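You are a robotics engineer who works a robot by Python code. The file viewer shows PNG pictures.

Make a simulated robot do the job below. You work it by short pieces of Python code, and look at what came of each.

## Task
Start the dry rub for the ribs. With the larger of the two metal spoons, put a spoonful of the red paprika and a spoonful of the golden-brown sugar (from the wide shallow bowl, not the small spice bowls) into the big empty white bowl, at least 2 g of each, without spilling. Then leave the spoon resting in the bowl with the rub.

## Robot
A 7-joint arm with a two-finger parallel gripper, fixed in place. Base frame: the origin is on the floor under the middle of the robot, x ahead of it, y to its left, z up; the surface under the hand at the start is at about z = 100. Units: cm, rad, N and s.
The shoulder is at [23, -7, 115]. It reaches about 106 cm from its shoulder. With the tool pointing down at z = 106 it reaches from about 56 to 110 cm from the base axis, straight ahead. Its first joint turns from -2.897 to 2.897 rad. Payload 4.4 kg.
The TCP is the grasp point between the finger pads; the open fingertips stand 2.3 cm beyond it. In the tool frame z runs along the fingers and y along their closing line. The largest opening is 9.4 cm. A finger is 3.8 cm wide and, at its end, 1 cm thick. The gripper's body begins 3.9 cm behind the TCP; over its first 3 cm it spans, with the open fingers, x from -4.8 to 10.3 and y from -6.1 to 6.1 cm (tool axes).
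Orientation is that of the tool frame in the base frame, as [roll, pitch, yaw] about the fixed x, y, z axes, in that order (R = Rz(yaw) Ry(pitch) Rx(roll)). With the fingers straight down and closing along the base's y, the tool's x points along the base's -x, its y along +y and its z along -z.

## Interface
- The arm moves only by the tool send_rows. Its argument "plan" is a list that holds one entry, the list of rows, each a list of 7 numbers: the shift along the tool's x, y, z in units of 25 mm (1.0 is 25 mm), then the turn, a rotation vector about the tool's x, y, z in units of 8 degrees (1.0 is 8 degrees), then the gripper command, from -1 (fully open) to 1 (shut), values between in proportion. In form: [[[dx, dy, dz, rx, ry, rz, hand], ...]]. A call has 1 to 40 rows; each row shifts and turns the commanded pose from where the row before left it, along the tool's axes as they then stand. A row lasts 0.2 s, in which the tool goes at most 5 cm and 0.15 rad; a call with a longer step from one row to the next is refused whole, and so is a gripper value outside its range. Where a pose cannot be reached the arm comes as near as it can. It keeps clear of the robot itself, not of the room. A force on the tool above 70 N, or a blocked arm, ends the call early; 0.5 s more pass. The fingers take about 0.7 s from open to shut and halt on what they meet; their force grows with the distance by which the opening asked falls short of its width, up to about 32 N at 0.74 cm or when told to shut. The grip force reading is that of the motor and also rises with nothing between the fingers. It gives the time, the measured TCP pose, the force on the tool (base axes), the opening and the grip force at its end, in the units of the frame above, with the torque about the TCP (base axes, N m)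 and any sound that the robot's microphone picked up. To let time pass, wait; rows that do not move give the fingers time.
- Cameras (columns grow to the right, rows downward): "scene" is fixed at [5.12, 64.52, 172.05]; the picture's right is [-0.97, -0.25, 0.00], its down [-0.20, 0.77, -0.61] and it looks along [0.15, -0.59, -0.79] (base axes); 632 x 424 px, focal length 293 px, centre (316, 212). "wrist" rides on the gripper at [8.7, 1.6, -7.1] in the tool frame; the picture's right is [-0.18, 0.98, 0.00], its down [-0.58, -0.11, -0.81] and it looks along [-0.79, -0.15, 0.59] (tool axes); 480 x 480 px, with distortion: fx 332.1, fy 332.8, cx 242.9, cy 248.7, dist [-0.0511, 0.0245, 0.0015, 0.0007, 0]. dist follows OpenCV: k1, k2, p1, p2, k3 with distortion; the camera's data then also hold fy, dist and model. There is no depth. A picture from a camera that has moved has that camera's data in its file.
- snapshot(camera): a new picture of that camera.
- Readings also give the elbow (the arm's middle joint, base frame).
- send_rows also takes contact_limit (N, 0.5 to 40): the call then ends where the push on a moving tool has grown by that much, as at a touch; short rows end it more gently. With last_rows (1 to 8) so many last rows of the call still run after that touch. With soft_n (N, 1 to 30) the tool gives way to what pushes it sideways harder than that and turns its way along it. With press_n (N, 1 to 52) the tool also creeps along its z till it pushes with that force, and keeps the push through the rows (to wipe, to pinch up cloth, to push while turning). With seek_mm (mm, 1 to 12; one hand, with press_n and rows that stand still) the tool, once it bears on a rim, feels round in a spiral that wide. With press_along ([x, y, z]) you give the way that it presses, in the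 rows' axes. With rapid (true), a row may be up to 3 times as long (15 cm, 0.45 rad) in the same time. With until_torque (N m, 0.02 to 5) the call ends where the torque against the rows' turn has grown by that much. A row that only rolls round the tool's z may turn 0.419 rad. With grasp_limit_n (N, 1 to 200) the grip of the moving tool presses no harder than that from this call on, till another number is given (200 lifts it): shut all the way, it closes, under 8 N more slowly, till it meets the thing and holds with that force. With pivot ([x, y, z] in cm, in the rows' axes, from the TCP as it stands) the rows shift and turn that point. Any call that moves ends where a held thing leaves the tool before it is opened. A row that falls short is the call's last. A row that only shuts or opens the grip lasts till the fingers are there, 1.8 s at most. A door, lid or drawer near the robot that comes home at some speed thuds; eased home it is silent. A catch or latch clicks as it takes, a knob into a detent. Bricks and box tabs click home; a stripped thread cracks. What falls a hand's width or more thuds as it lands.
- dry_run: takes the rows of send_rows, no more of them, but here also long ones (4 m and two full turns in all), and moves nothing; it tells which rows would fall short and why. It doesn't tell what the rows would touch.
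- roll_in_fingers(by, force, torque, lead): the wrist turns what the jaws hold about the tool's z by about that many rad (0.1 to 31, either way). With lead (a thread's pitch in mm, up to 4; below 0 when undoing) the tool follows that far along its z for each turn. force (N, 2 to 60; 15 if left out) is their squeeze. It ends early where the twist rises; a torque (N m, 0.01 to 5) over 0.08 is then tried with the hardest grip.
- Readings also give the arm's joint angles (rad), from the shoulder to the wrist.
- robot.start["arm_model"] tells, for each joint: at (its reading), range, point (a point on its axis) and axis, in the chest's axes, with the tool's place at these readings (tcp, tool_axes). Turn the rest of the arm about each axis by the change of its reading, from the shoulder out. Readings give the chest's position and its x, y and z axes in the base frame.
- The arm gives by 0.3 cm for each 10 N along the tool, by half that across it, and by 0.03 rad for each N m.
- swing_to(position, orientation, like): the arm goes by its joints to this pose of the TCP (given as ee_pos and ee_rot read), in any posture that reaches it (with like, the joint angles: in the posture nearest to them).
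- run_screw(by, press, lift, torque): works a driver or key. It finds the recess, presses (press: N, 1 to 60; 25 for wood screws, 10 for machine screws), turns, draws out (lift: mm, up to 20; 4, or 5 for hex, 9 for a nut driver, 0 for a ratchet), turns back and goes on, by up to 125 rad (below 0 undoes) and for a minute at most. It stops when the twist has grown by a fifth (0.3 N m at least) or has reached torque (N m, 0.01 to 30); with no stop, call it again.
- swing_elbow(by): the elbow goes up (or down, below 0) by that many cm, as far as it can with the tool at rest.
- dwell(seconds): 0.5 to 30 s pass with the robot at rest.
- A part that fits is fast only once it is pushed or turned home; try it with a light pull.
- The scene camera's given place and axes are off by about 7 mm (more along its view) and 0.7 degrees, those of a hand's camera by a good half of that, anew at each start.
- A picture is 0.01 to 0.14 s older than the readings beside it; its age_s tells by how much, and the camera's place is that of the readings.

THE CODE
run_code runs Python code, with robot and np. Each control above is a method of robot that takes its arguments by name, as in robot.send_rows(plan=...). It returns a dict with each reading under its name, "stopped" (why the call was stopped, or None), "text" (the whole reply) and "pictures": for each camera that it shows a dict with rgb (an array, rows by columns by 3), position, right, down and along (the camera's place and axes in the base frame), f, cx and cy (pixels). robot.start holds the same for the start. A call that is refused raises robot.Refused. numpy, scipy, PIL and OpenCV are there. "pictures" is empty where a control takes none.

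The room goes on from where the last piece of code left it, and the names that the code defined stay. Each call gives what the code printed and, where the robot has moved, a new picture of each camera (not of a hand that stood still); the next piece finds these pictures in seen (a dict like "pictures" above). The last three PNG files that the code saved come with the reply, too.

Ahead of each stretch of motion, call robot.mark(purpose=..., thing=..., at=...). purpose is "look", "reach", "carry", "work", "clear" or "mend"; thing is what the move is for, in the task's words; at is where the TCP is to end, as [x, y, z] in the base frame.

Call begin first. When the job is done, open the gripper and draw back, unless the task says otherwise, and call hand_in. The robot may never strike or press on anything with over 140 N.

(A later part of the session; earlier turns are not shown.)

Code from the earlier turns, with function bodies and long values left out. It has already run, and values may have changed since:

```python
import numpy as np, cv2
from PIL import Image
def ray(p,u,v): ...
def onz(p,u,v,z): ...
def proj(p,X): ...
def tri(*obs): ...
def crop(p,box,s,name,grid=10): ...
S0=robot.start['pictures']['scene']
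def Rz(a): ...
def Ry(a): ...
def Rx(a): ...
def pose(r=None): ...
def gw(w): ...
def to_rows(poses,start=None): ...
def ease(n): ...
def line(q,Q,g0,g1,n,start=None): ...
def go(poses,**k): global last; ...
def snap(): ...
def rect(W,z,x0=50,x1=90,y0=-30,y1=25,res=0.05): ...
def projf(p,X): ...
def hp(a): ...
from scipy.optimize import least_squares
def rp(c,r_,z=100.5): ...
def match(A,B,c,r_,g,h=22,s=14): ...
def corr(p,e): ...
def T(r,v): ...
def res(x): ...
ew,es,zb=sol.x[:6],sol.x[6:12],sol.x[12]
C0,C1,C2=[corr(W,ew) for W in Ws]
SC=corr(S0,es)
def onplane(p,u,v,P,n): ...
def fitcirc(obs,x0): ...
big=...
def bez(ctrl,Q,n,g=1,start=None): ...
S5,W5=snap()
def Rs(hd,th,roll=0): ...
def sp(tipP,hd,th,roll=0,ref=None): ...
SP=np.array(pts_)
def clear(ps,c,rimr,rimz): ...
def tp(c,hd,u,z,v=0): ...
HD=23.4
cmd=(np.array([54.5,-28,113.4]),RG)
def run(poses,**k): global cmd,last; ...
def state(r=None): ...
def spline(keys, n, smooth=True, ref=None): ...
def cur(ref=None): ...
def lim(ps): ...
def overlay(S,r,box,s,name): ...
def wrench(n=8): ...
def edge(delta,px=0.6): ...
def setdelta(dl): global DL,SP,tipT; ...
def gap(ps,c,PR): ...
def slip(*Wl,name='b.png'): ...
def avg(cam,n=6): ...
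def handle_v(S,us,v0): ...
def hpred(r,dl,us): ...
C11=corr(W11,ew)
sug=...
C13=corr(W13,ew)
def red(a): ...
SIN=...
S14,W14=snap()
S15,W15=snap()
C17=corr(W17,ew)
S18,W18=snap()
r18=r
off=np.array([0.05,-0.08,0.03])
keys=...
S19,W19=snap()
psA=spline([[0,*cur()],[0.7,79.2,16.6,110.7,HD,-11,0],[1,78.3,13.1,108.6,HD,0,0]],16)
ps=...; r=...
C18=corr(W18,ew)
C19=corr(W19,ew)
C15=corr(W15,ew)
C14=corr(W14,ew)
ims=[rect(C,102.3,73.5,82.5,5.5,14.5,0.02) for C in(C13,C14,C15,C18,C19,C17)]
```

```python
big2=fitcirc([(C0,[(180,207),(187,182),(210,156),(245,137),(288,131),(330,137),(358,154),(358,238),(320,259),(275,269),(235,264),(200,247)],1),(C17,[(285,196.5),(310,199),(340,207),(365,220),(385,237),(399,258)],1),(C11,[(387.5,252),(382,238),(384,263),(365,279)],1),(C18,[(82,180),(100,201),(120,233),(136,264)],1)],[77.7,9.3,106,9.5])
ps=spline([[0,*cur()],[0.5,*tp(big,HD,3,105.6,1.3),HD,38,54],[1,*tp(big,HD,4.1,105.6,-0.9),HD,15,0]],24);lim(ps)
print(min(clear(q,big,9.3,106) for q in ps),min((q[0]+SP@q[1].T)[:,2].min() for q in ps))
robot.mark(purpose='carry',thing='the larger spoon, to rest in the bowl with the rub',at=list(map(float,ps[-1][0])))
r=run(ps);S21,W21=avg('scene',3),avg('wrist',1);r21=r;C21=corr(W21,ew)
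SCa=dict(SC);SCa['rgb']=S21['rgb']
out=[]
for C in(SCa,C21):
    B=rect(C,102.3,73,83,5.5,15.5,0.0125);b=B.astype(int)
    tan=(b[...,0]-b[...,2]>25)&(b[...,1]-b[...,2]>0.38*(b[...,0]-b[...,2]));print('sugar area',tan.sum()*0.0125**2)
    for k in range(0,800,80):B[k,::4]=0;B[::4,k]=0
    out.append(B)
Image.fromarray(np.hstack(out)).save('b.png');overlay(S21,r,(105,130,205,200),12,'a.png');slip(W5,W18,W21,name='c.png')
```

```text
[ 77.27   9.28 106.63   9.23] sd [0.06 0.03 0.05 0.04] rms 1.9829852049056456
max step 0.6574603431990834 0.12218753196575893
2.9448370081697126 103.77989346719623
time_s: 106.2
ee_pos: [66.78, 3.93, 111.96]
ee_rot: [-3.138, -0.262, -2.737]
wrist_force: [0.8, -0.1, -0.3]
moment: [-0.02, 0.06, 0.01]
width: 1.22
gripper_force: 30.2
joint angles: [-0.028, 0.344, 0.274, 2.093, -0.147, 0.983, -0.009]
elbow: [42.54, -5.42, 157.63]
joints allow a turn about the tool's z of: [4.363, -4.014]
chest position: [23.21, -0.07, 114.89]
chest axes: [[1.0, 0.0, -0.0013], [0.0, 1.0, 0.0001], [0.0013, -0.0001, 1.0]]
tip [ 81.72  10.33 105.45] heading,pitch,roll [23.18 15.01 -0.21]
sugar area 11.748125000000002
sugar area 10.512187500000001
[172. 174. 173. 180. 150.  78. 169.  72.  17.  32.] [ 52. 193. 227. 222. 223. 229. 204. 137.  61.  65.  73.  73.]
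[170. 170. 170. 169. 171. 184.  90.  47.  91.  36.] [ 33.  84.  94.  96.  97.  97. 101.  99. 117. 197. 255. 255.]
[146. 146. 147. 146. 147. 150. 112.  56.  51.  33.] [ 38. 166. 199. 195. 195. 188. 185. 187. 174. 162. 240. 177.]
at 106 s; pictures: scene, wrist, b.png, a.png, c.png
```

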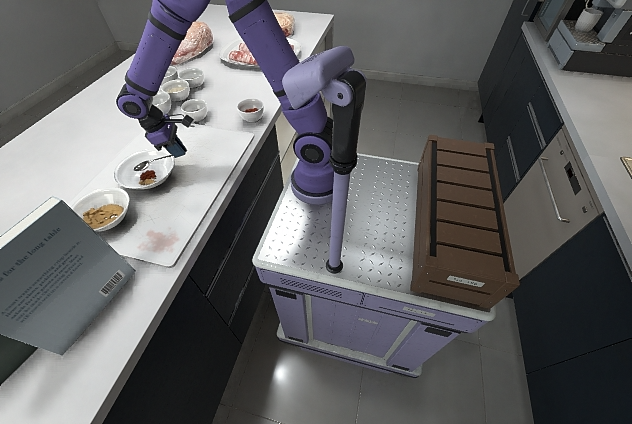

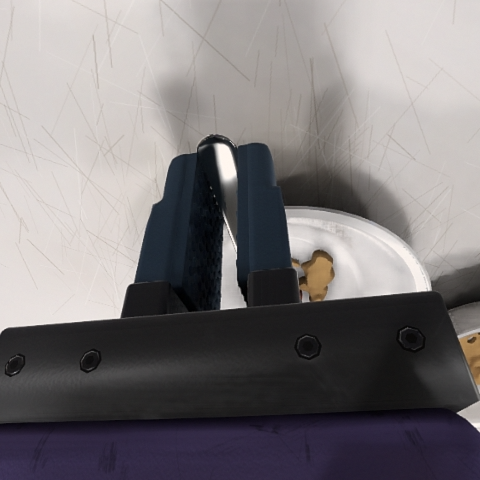

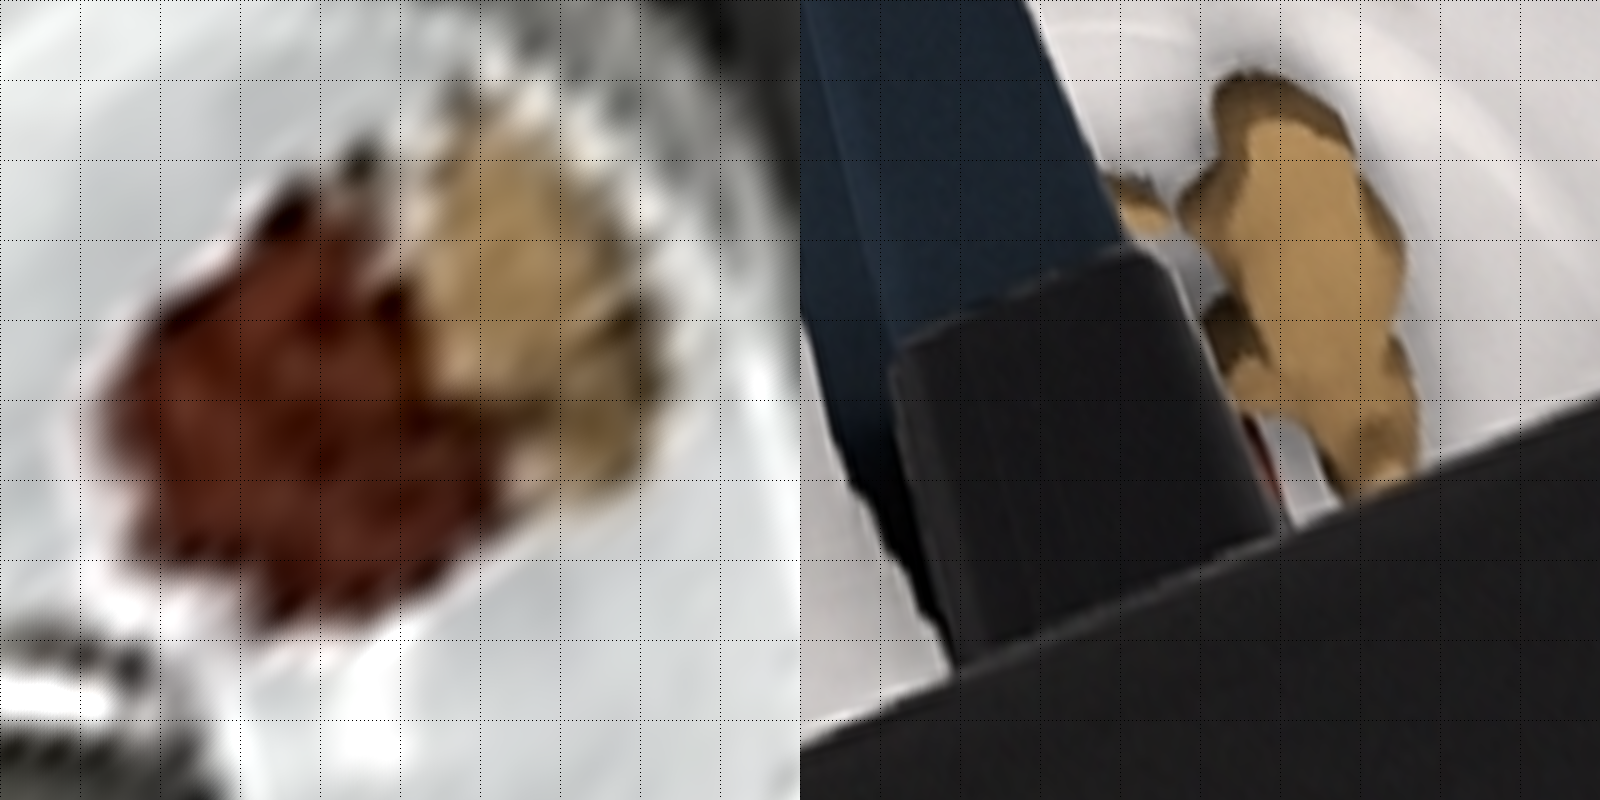

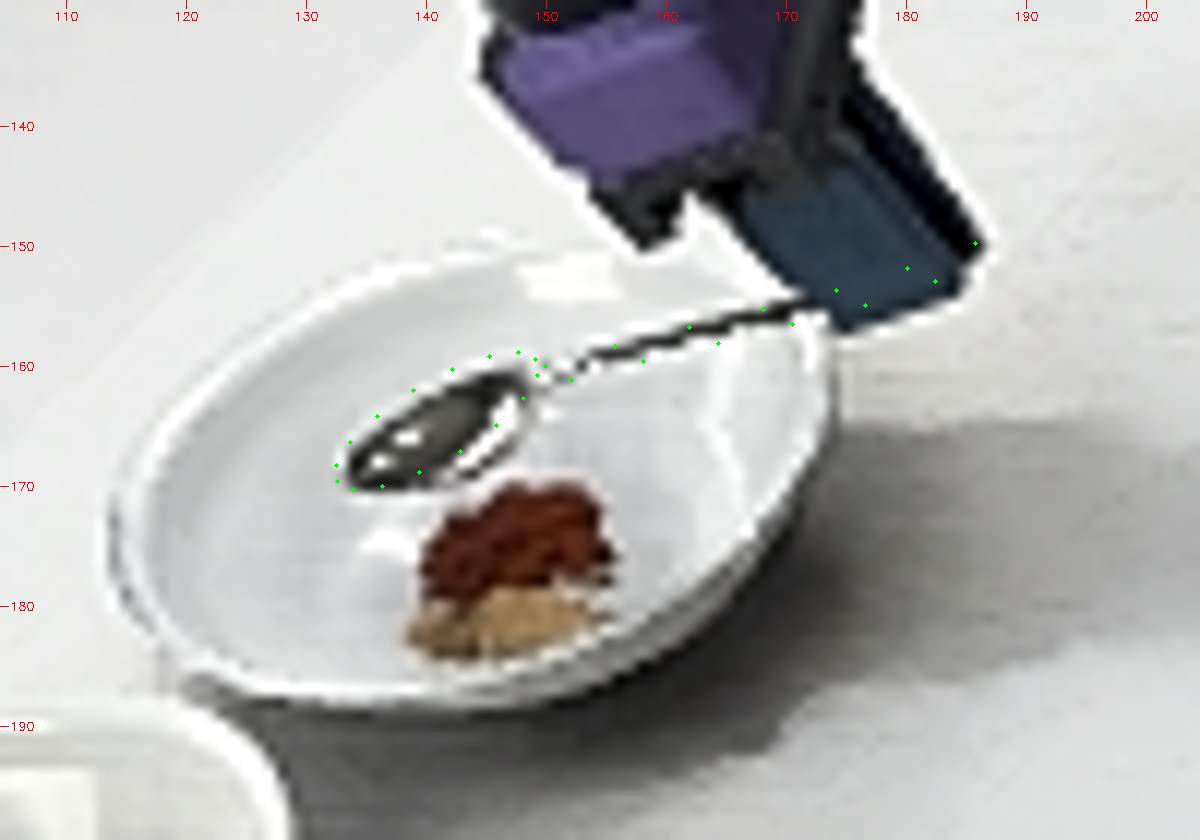

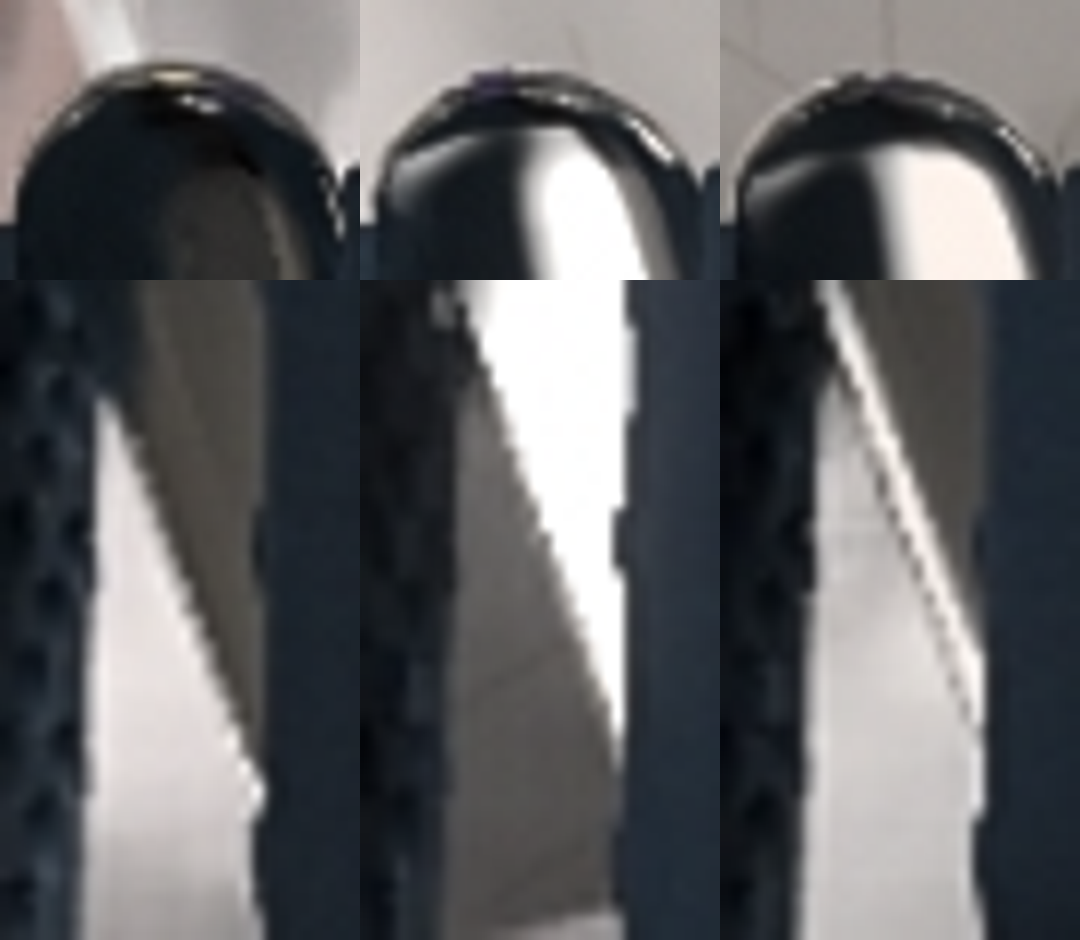

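```python
def circ(c,r_=None,z=None,n=90):
    t=np.linspace(0,2*np.pi,n);r_=r_ or c[3];return np.stack([c[0]+r_*np.cos(t),c[1]+r_*np.sin(t),0*t+(z or c[2])],1)
def ov(C,box,s,name):
    a=crop(np.clip((C['rgb'].astype(float)-100)*1.64,0,255).astype(np.uint8),box,s,name,20)
    for c,col in((big,(0,200,0)),(big2,(0,0,255))):
        for u,v in projf(C,circ(c)):cv2.circle(a,(int((u-box[0]+.5)*s),int((v-box[1]+.5)*s)),2,col,-1)
    Image.fromarray(a).save(name)
ov(C21,(210,190,450,310),6,'a.png');ov(C11,(210,180,400,310),7,'b.png');ov(C13,(0,140,180,330),6,'c.png')
```

```text
at 106 s; pictures: a.png, b.png, c.png
```

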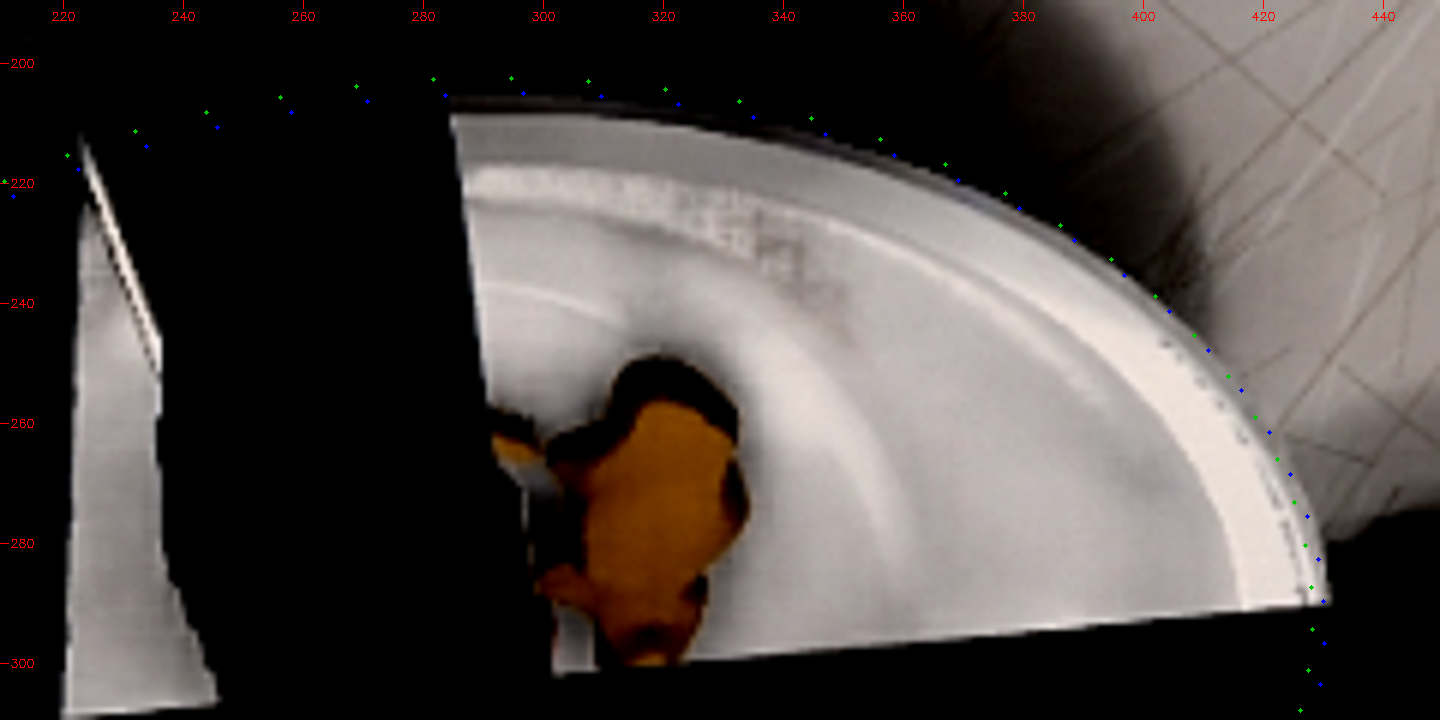

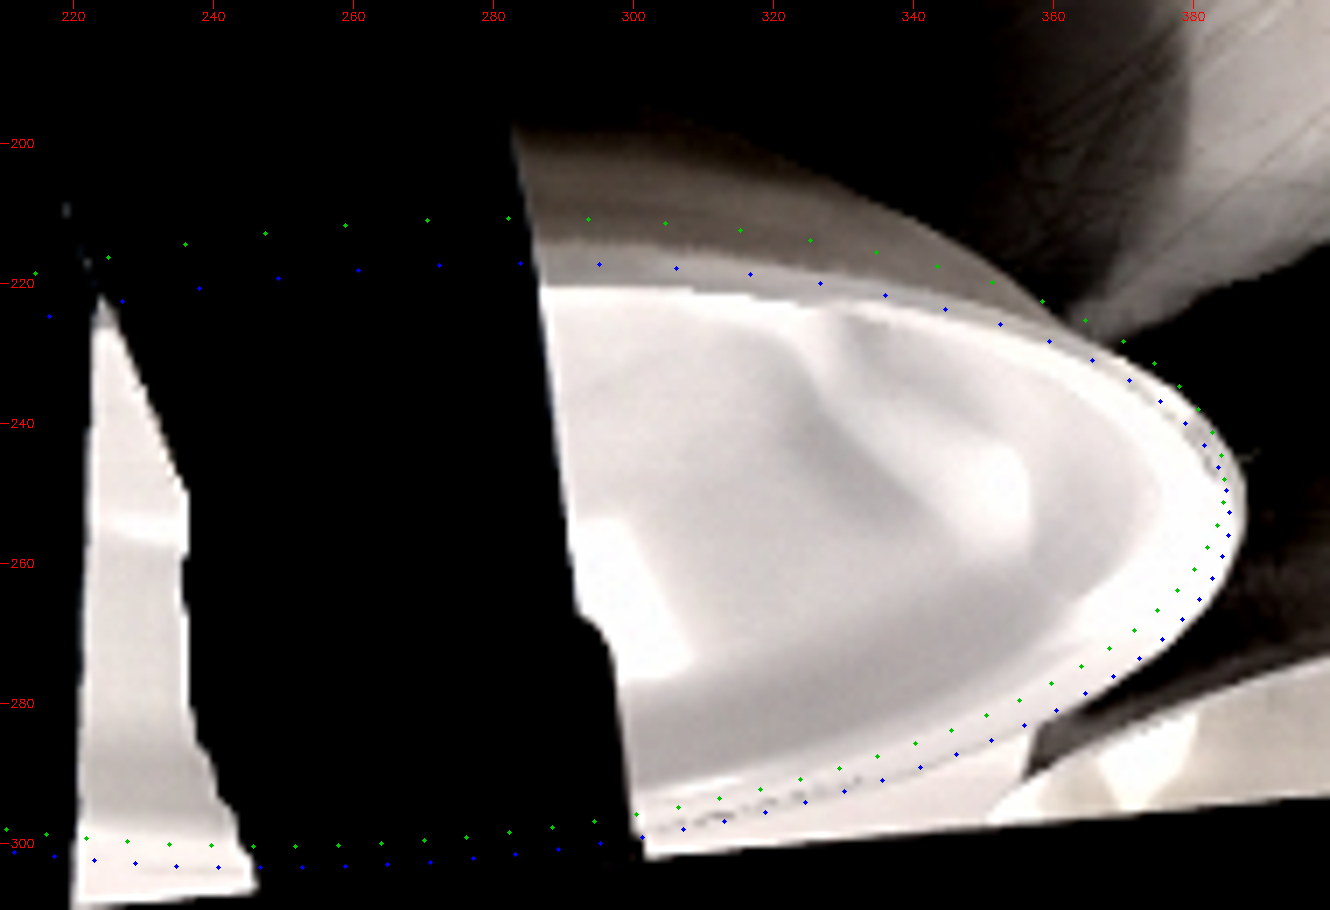

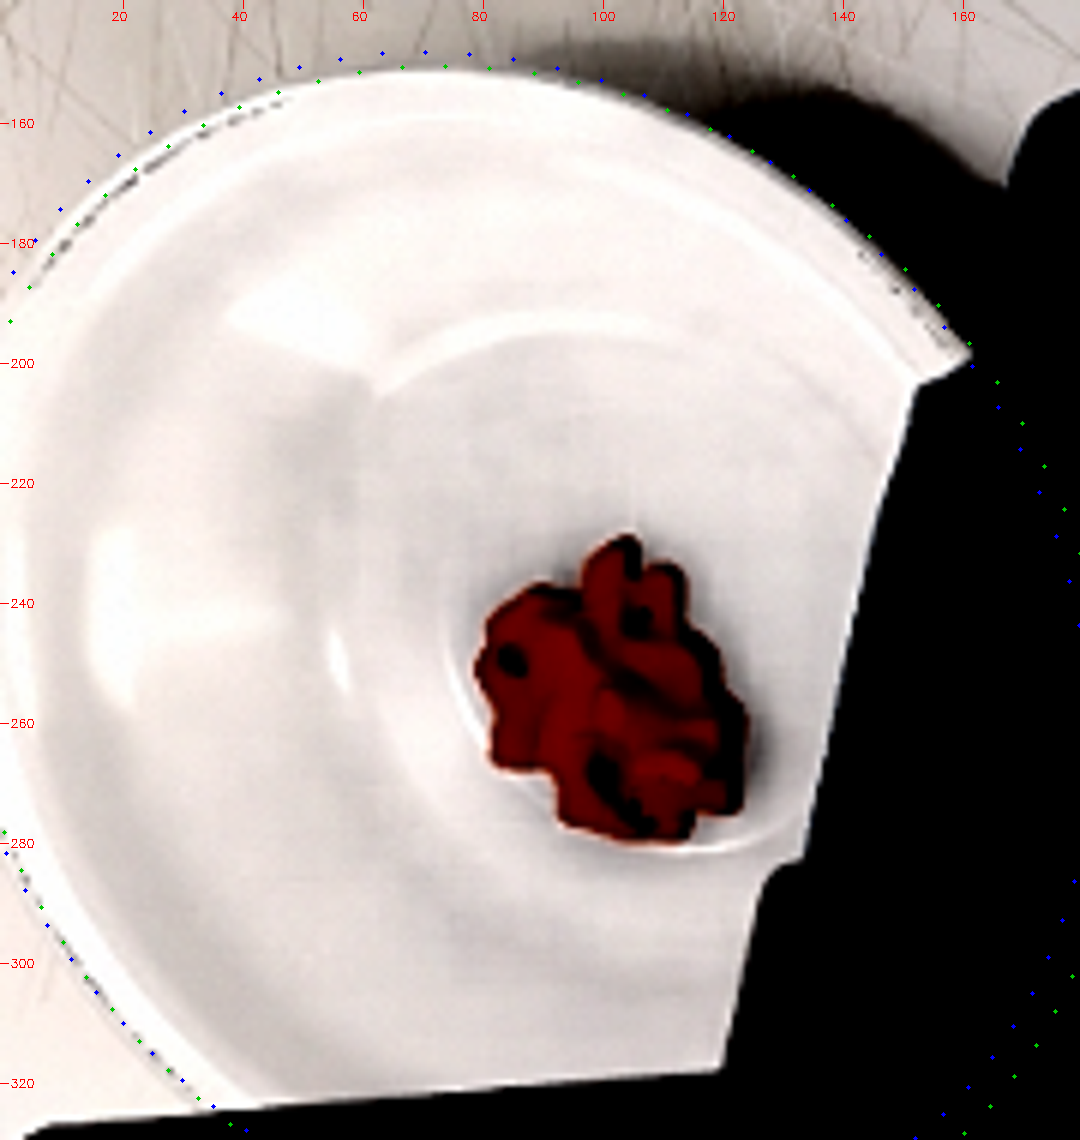

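```python
obs=[(C0,uv,1) for uv in[(180,207),(187,182),(210,156),(245,137),(288,131),(330,137),(358,154),(358,238),(320,259),(275,269),(235,264),(200,247)]]
obs+=[(C21,uv,1) for uv in[(290,205.5),(320,207.5),(350,213.5),(380,225.5),(402,239.5),(420,259),(430,282)]]
obs+=[(C11,uv,1) for uv in[(290,213.7),(315,215),(340,219.5),(382,238),(387.5,252),(384,263),(365,279),(235,304.5)]]+[(C11,uv,-1) for uv in[(290,220.3),(315,221.3),(340,224)]]
obs+=[(C13,uv,1) for uv in[(10,175.5),(30,160),(70,151),(100,154),(130,168),(155,191)]]
rays=[(ray(c,*uv),s) for c,uv,s in obs]
def f(x):
    P=circ(x,n=4000);o=[]
    for (a,d),s in rays:
        D=np.linalg.norm(np.cross(P-a,d),axis=1).min();X=a+d*(x[2]-a[2])/d[2]
        o.append(D*np.sign(np.linalg.norm(X[:2]-x[:2])-x[3])-s*x[4])
    return np.array(o)
s=least_squares(f,[77.4,9.3,106.5,9.2,0.15],diff_step=1e-4);print(s.x,np.std(s.fun));bg=s.x
setdelta(-3.6)
for z in(102.5,102.7,102.9):
  for th in(13,14,15,16,17):
    q=sp(tp(bg,HD,4.3,z,-0.8),HD,th);X=q[0]+SP@q[1].T;i=X[:,2].argmin();fc=np.array([q[0]+q[1]@[-1.9,y,2.3] for y in(-2.6,0,1,2.6)])
    print(z,th,round(clear(q,bg,bg[3],bg[2])+0.2-bg[4],2),X[i],np.linalg.norm(fc[:,:2]-bg[:2],axis=1).min().round(2),fc[0,2].round(2))
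print(cur());state(r21)
```

```text
[ 77.34   9.37 106.48   9.1    0.17] 0.08167500334265247
102.5 13 -0.97 [ 80.02   9.66 101.97] 10.81 105.89
102.5 14 -0.97 [ 80.01   9.65 102.  ] 10.75 106.15
102.5 15 -0.97 [ 80.     9.65 102.04] 10.68 106.41
102.5 16 -0.97 [ 79.99   9.65 102.07] 10.61 106.68
102.5 17 0.04 [ 80.49   9.86 102.1 ] 10.54 106.93
102.7 13 -0.97 [ 80.02   9.66 102.17] 10.81 106.09
102.7 14 -0.97 [ 80.01   9.65 102.2 ] 10.75 106.35
102.7 15 -0.97 [ 80.     9.65 102.24] 10.68 106.61
102.7 16 -0.01 [ 79.99   9.65 102.27] 10.61 106.88
102.7 17 0.23 [ 80.49   9.86 102.3 ] 10.54 107.13
102.9 13 -0.97 [ 80.02   9.66 102.37] 10.81 106.29
102.9 14 -0.97 [ 80.01   9.65 102.4 ] 10.75 106.55
102.9 15 -0.05 [ 80.     9.65 102.44] 10.68 106.81
102.9 16 0.19 [ 79.99   9.65 102.47] 10.61 107.08
102.9 17 0.43 [ 80.49   9.86 102.5 ] 10.54 107.33
[np.float64(81.7773657241602), np.float64(10.125908596989571), np.float64(105.47880412996366), np.float64(23.4), np.float64(15.000000000000009), np.float64(0.0)]
tip [ 81.69  10.31 105.33] heading,pitch,roll [23.18 15.01 -0.21]
at 106 s; pictures: none, as the robot has not moved
```

```python
ps=spline([[0,*cur()],[1,*(tp(bg,HD,4.3,102.75,-0.8)+[0.05,-0.12,0.06]),HD,16.4,0]],12);lim(ps)
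robot.mark(purpose='carry',thing='the larger spoon, to rest in the bowl with the rub',at=list(map(float,ps[-1][0])))
r=run(ps,contact_limit=2);S22,W22=snap();r22=r
print(clear(pose(r),bg,bg[3],bg[2])+0.2-bg[4])
overlay(S22,r,(105,130,205,200),12,'a.png');slip(W5,W21,W22)
```

```text
max step 0.2824857606415037 0.003026045392925365
time_s: 108.8
ee_pos: [66.92, 3.95, 109.81]
ee_rot: [3.141, -0.283, -2.738]
wrist_force: [-0.9, 0.7, -0.7]
moment: [-0.01, 0.02, 0.01]
width: 1.22
gripper_force: 30.9
joint angles: [-0.037, 0.387, 0.267, 2.096, -0.159, 0.958, 0.005]
elbow: [44.26, -5.18, 156.75]
joints allow a turn about the tool's z of: [4.363, -4.014]
chest position: [23.21, -0.07, 114.89]
chest axes: [[1.0, 0.0, -0.0013], [0.0, 1.0, 0.0001], [0.0013, -0.0001, 1.0]]
tip [ 81.7   10.27 102.84] heading,pitch,roll [23.12 16.21  0.03]
0.19157613851855587
[172. 174. 173. 180. 150.  78. 169.  72.  17.  32.] [ 52. 193. 227. 222. 223. 229. 204. 137.  61.  65.  73.  73.]
[146. 146. 147. 146. 147. 150. 112.  56.  51.  33.] [ 38. 166. 199. 195. 195. 188. 185. 187. 174. 162. 240. 177.]
[144. 142. 141. 140. 139. 143. 141.  70.  70.  34.] [ 31.  46.  48.  41.  41.  43.  39.  32.  72. 180. 251. 231.]
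at 109 s; pictures: scene, wrist, a.png, b.png
```

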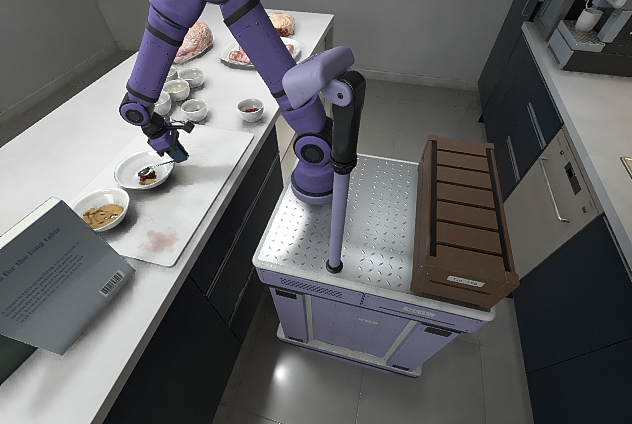

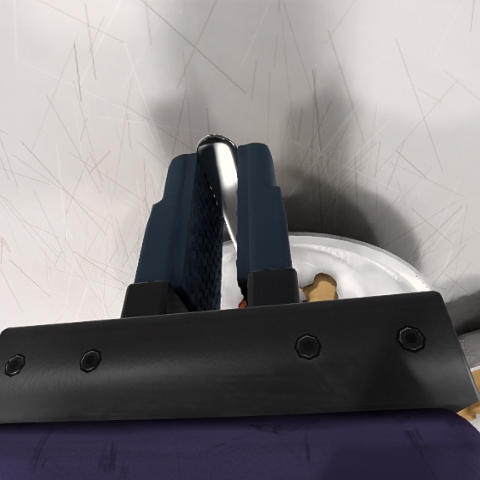

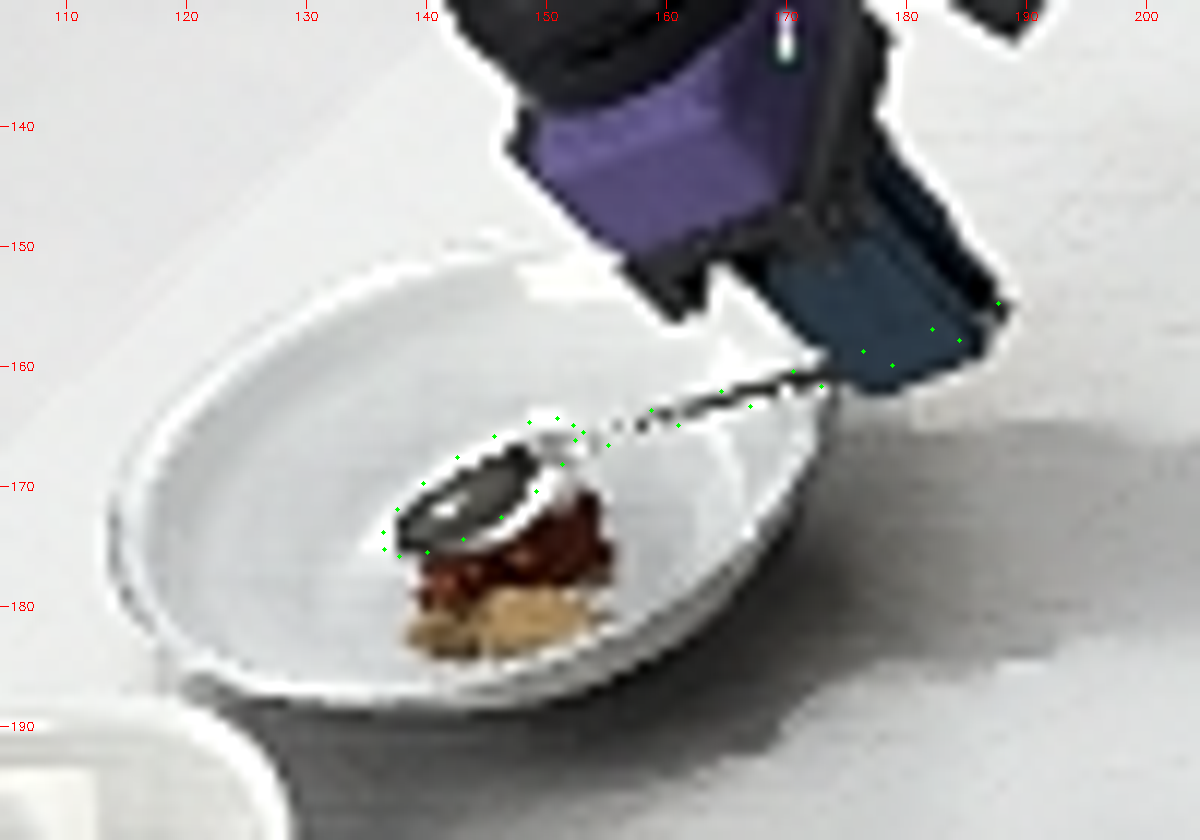

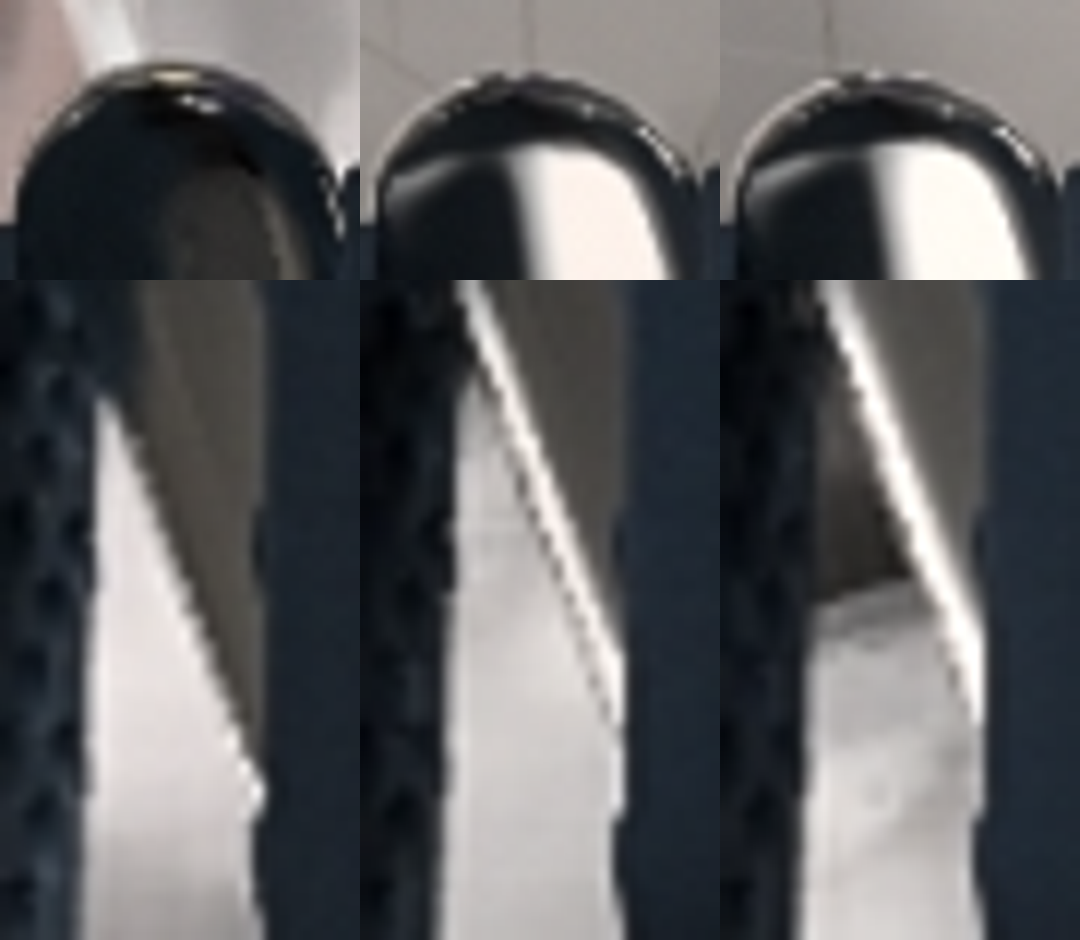

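```python
p,R=cmd;p1=p+[0,0,-0.15]
ps=[(p+[0,0,-0.1],R,1),(p1,R,1),(p1,R,gw(1.0)),(p1,R,gw(1.7)),(p1,R,gw(2.4)),(p1,R,gw(3.2))]
up=bez([p1+[0.5,0.2,6],[64,4.5,122]],Rs(HD,5),11,start=(p1,R))
up=[(a,b,gw(np.interp(i,[0,2,9],[3.6,4.4,9.4]))) for i,(a,b,_) in enumerate(up)]
lim(ps+up)
robot.mark(purpose='clear',thing='the larger spoon, resting in the bowl',at=[64,4.5,122])
r=run(ps+up);S23,W23=snap();r23=r
crop(S23,(60,90,280,270),6,'a.png',20);crop(W23,(130,60,420,320),4,'b.png',20)
```

```text
max step 1.7240251984954125 0.027057192926860305
time_s: 113.2
ee_pos: [63.92, 4.64, 121.94]
ee_rot: [-3.14, -0.088, -2.737]
wrist_force: [-0.2, 1.7, -0.5]
moment: [0.0, -0.01, -0.01]
width: 9.36
gripper_force: 0.1
joint angles: [-0.003, 0.093, 0.298, 2.124, -0.045, 1.016, -0.079]
elbow: [31.53, -5.65, 161.11]
joints allow a turn about the tool's z of: [3.142, -2.967]
chest position: [23.19, -0.07, 114.89]
chest axes: [[1.0, 0.0, -0.0011], [0.0, 1.0, 0.0001], [0.0011, -0.0001, 1.0]]
tip [ 79.66  11.38 118.22] heading,pitch,roll [23.18  5.04 -0.09]
at 113 s; pictures: scene, wrist, a.png, b.png
```

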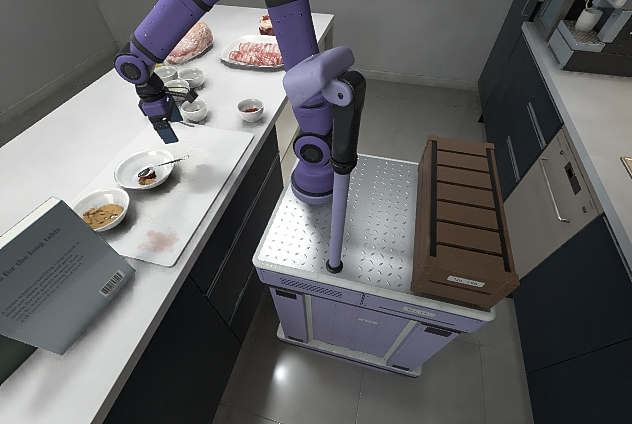

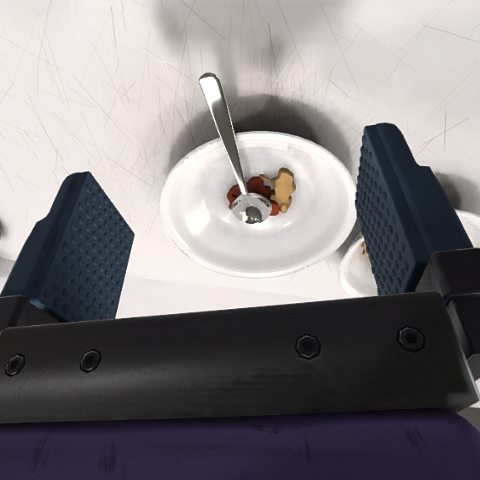

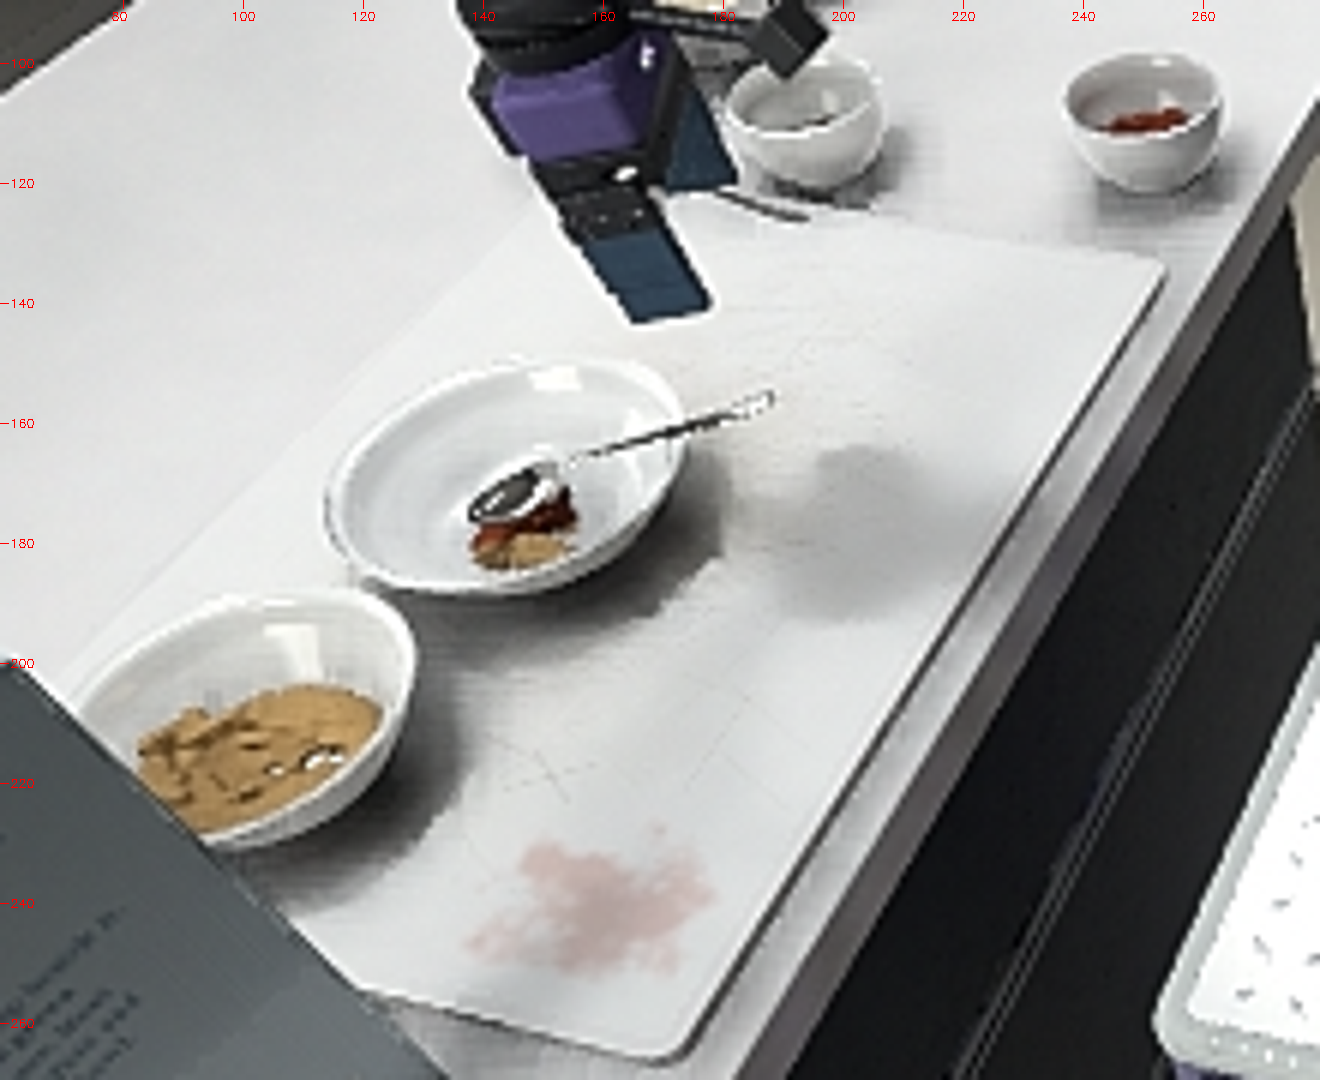

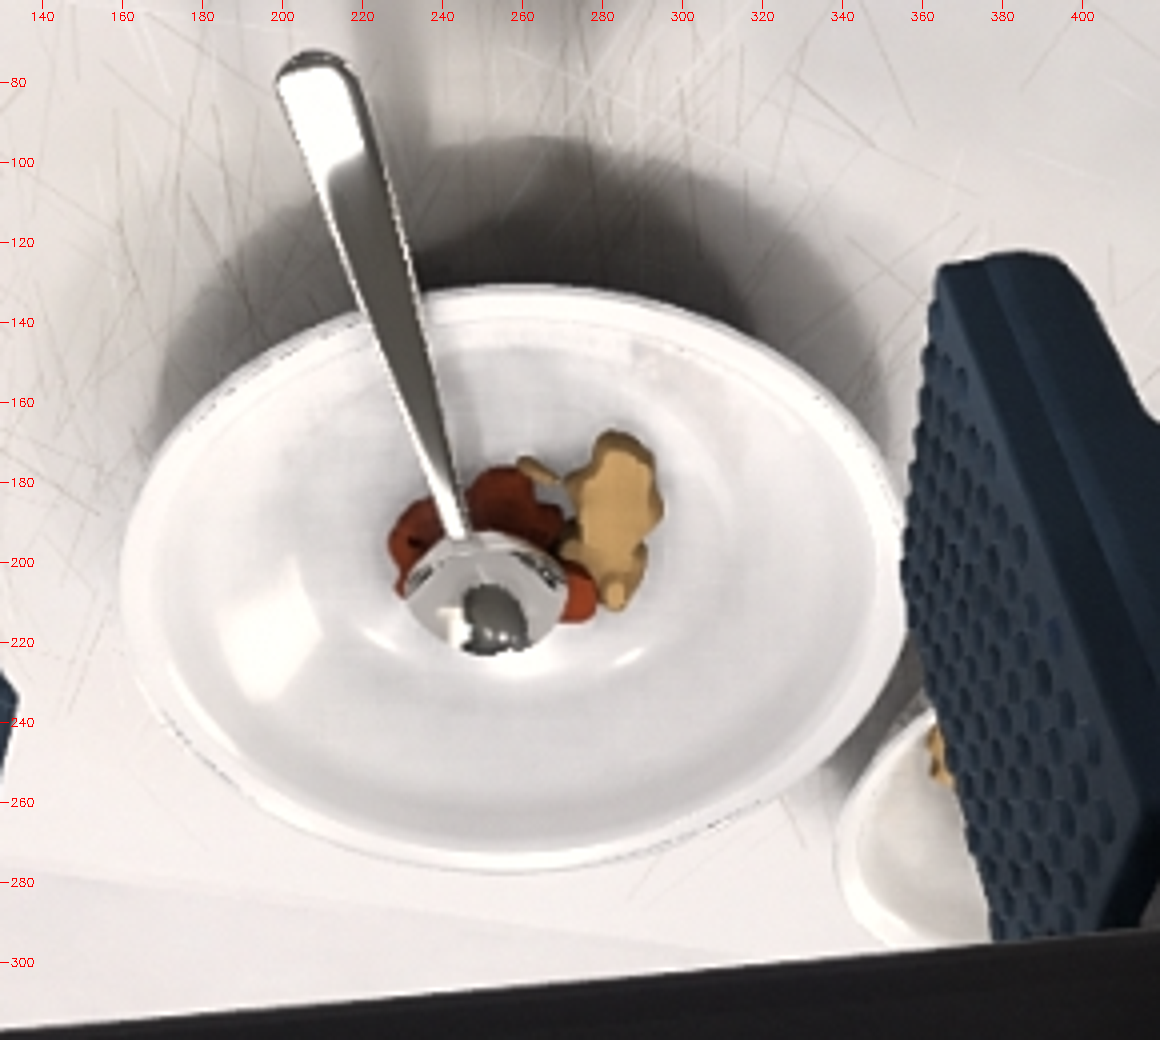

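```python
import time;time.sleep(2.5)
S24,W24=snap()
def gr(p):g=p['rgb'].astype(np.float32).mean(2);return g/g.mean()
print('spoon shift px',cv2.phaseCorrelate(gr(W23)[60:230,190:280].copy(),gr(W24)[60:230,190:280].copy()))
d=np.abs(gr(S24)-gr(S0));Image.fromarray(np.clip(d*400,0,255).astype(np.uint8)).crop((0,0,340,300)).resize((1360,1200)).save('a.png')
```

```text
spoon shift px ((-0.0054214549302429305, 0.0006741108835370824), 1.0005104149712456)
at 113 s; pictures: a.png
```

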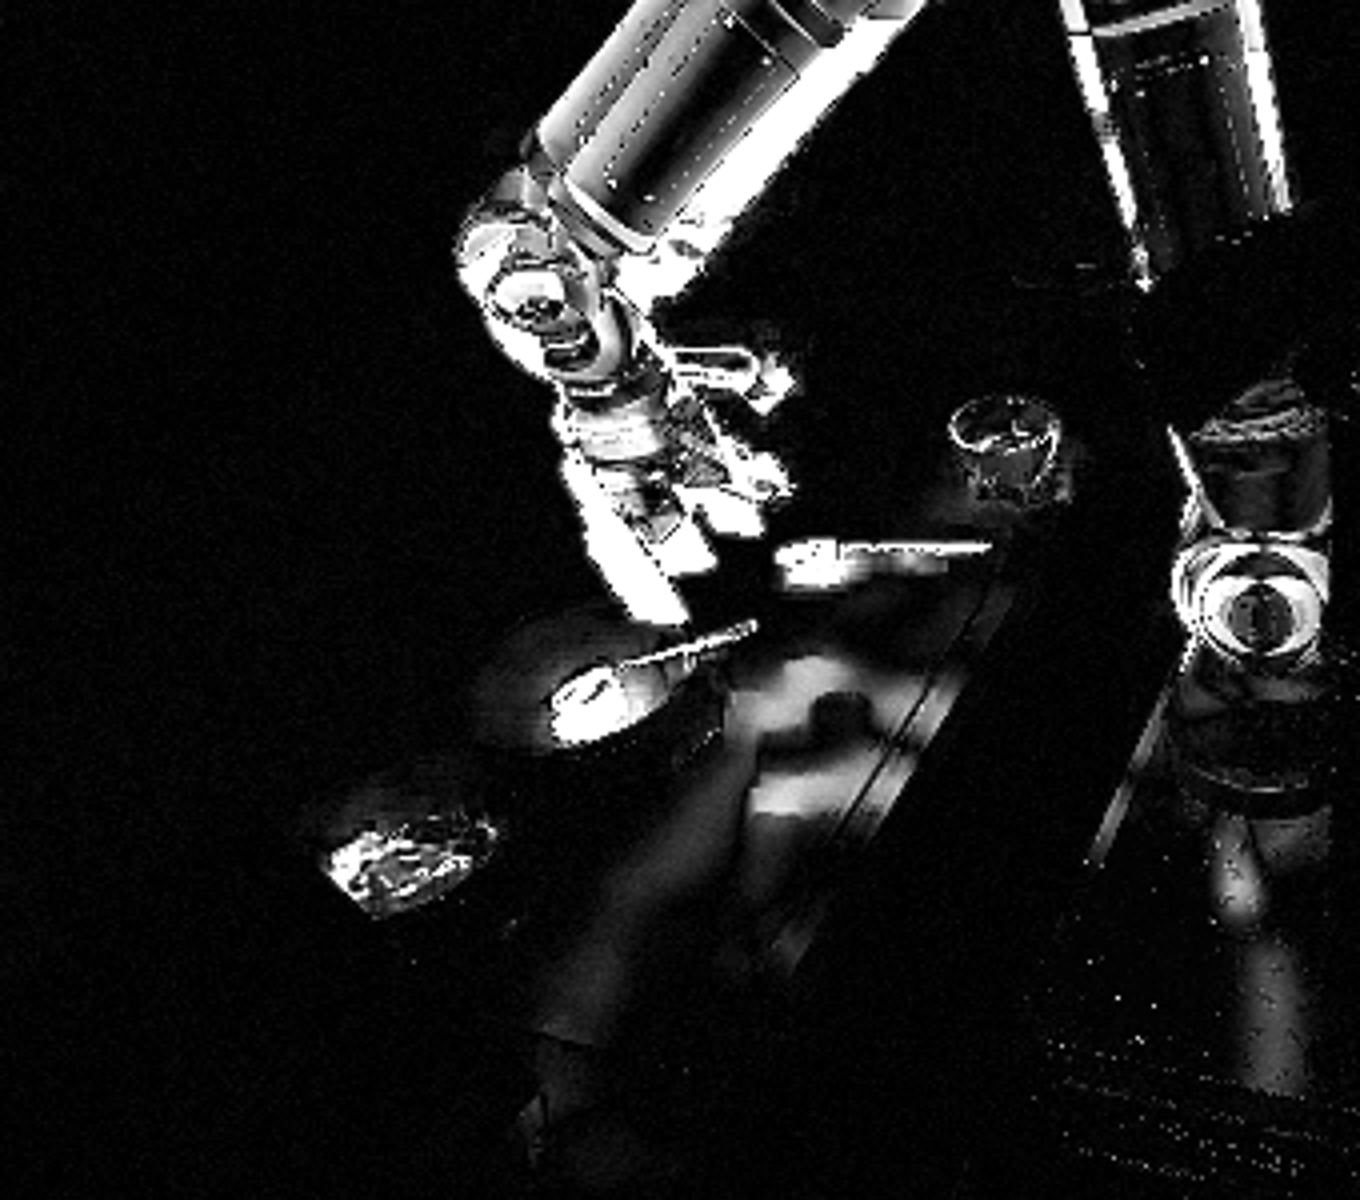

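Request:
hand_in()

```text
Handed in.
```

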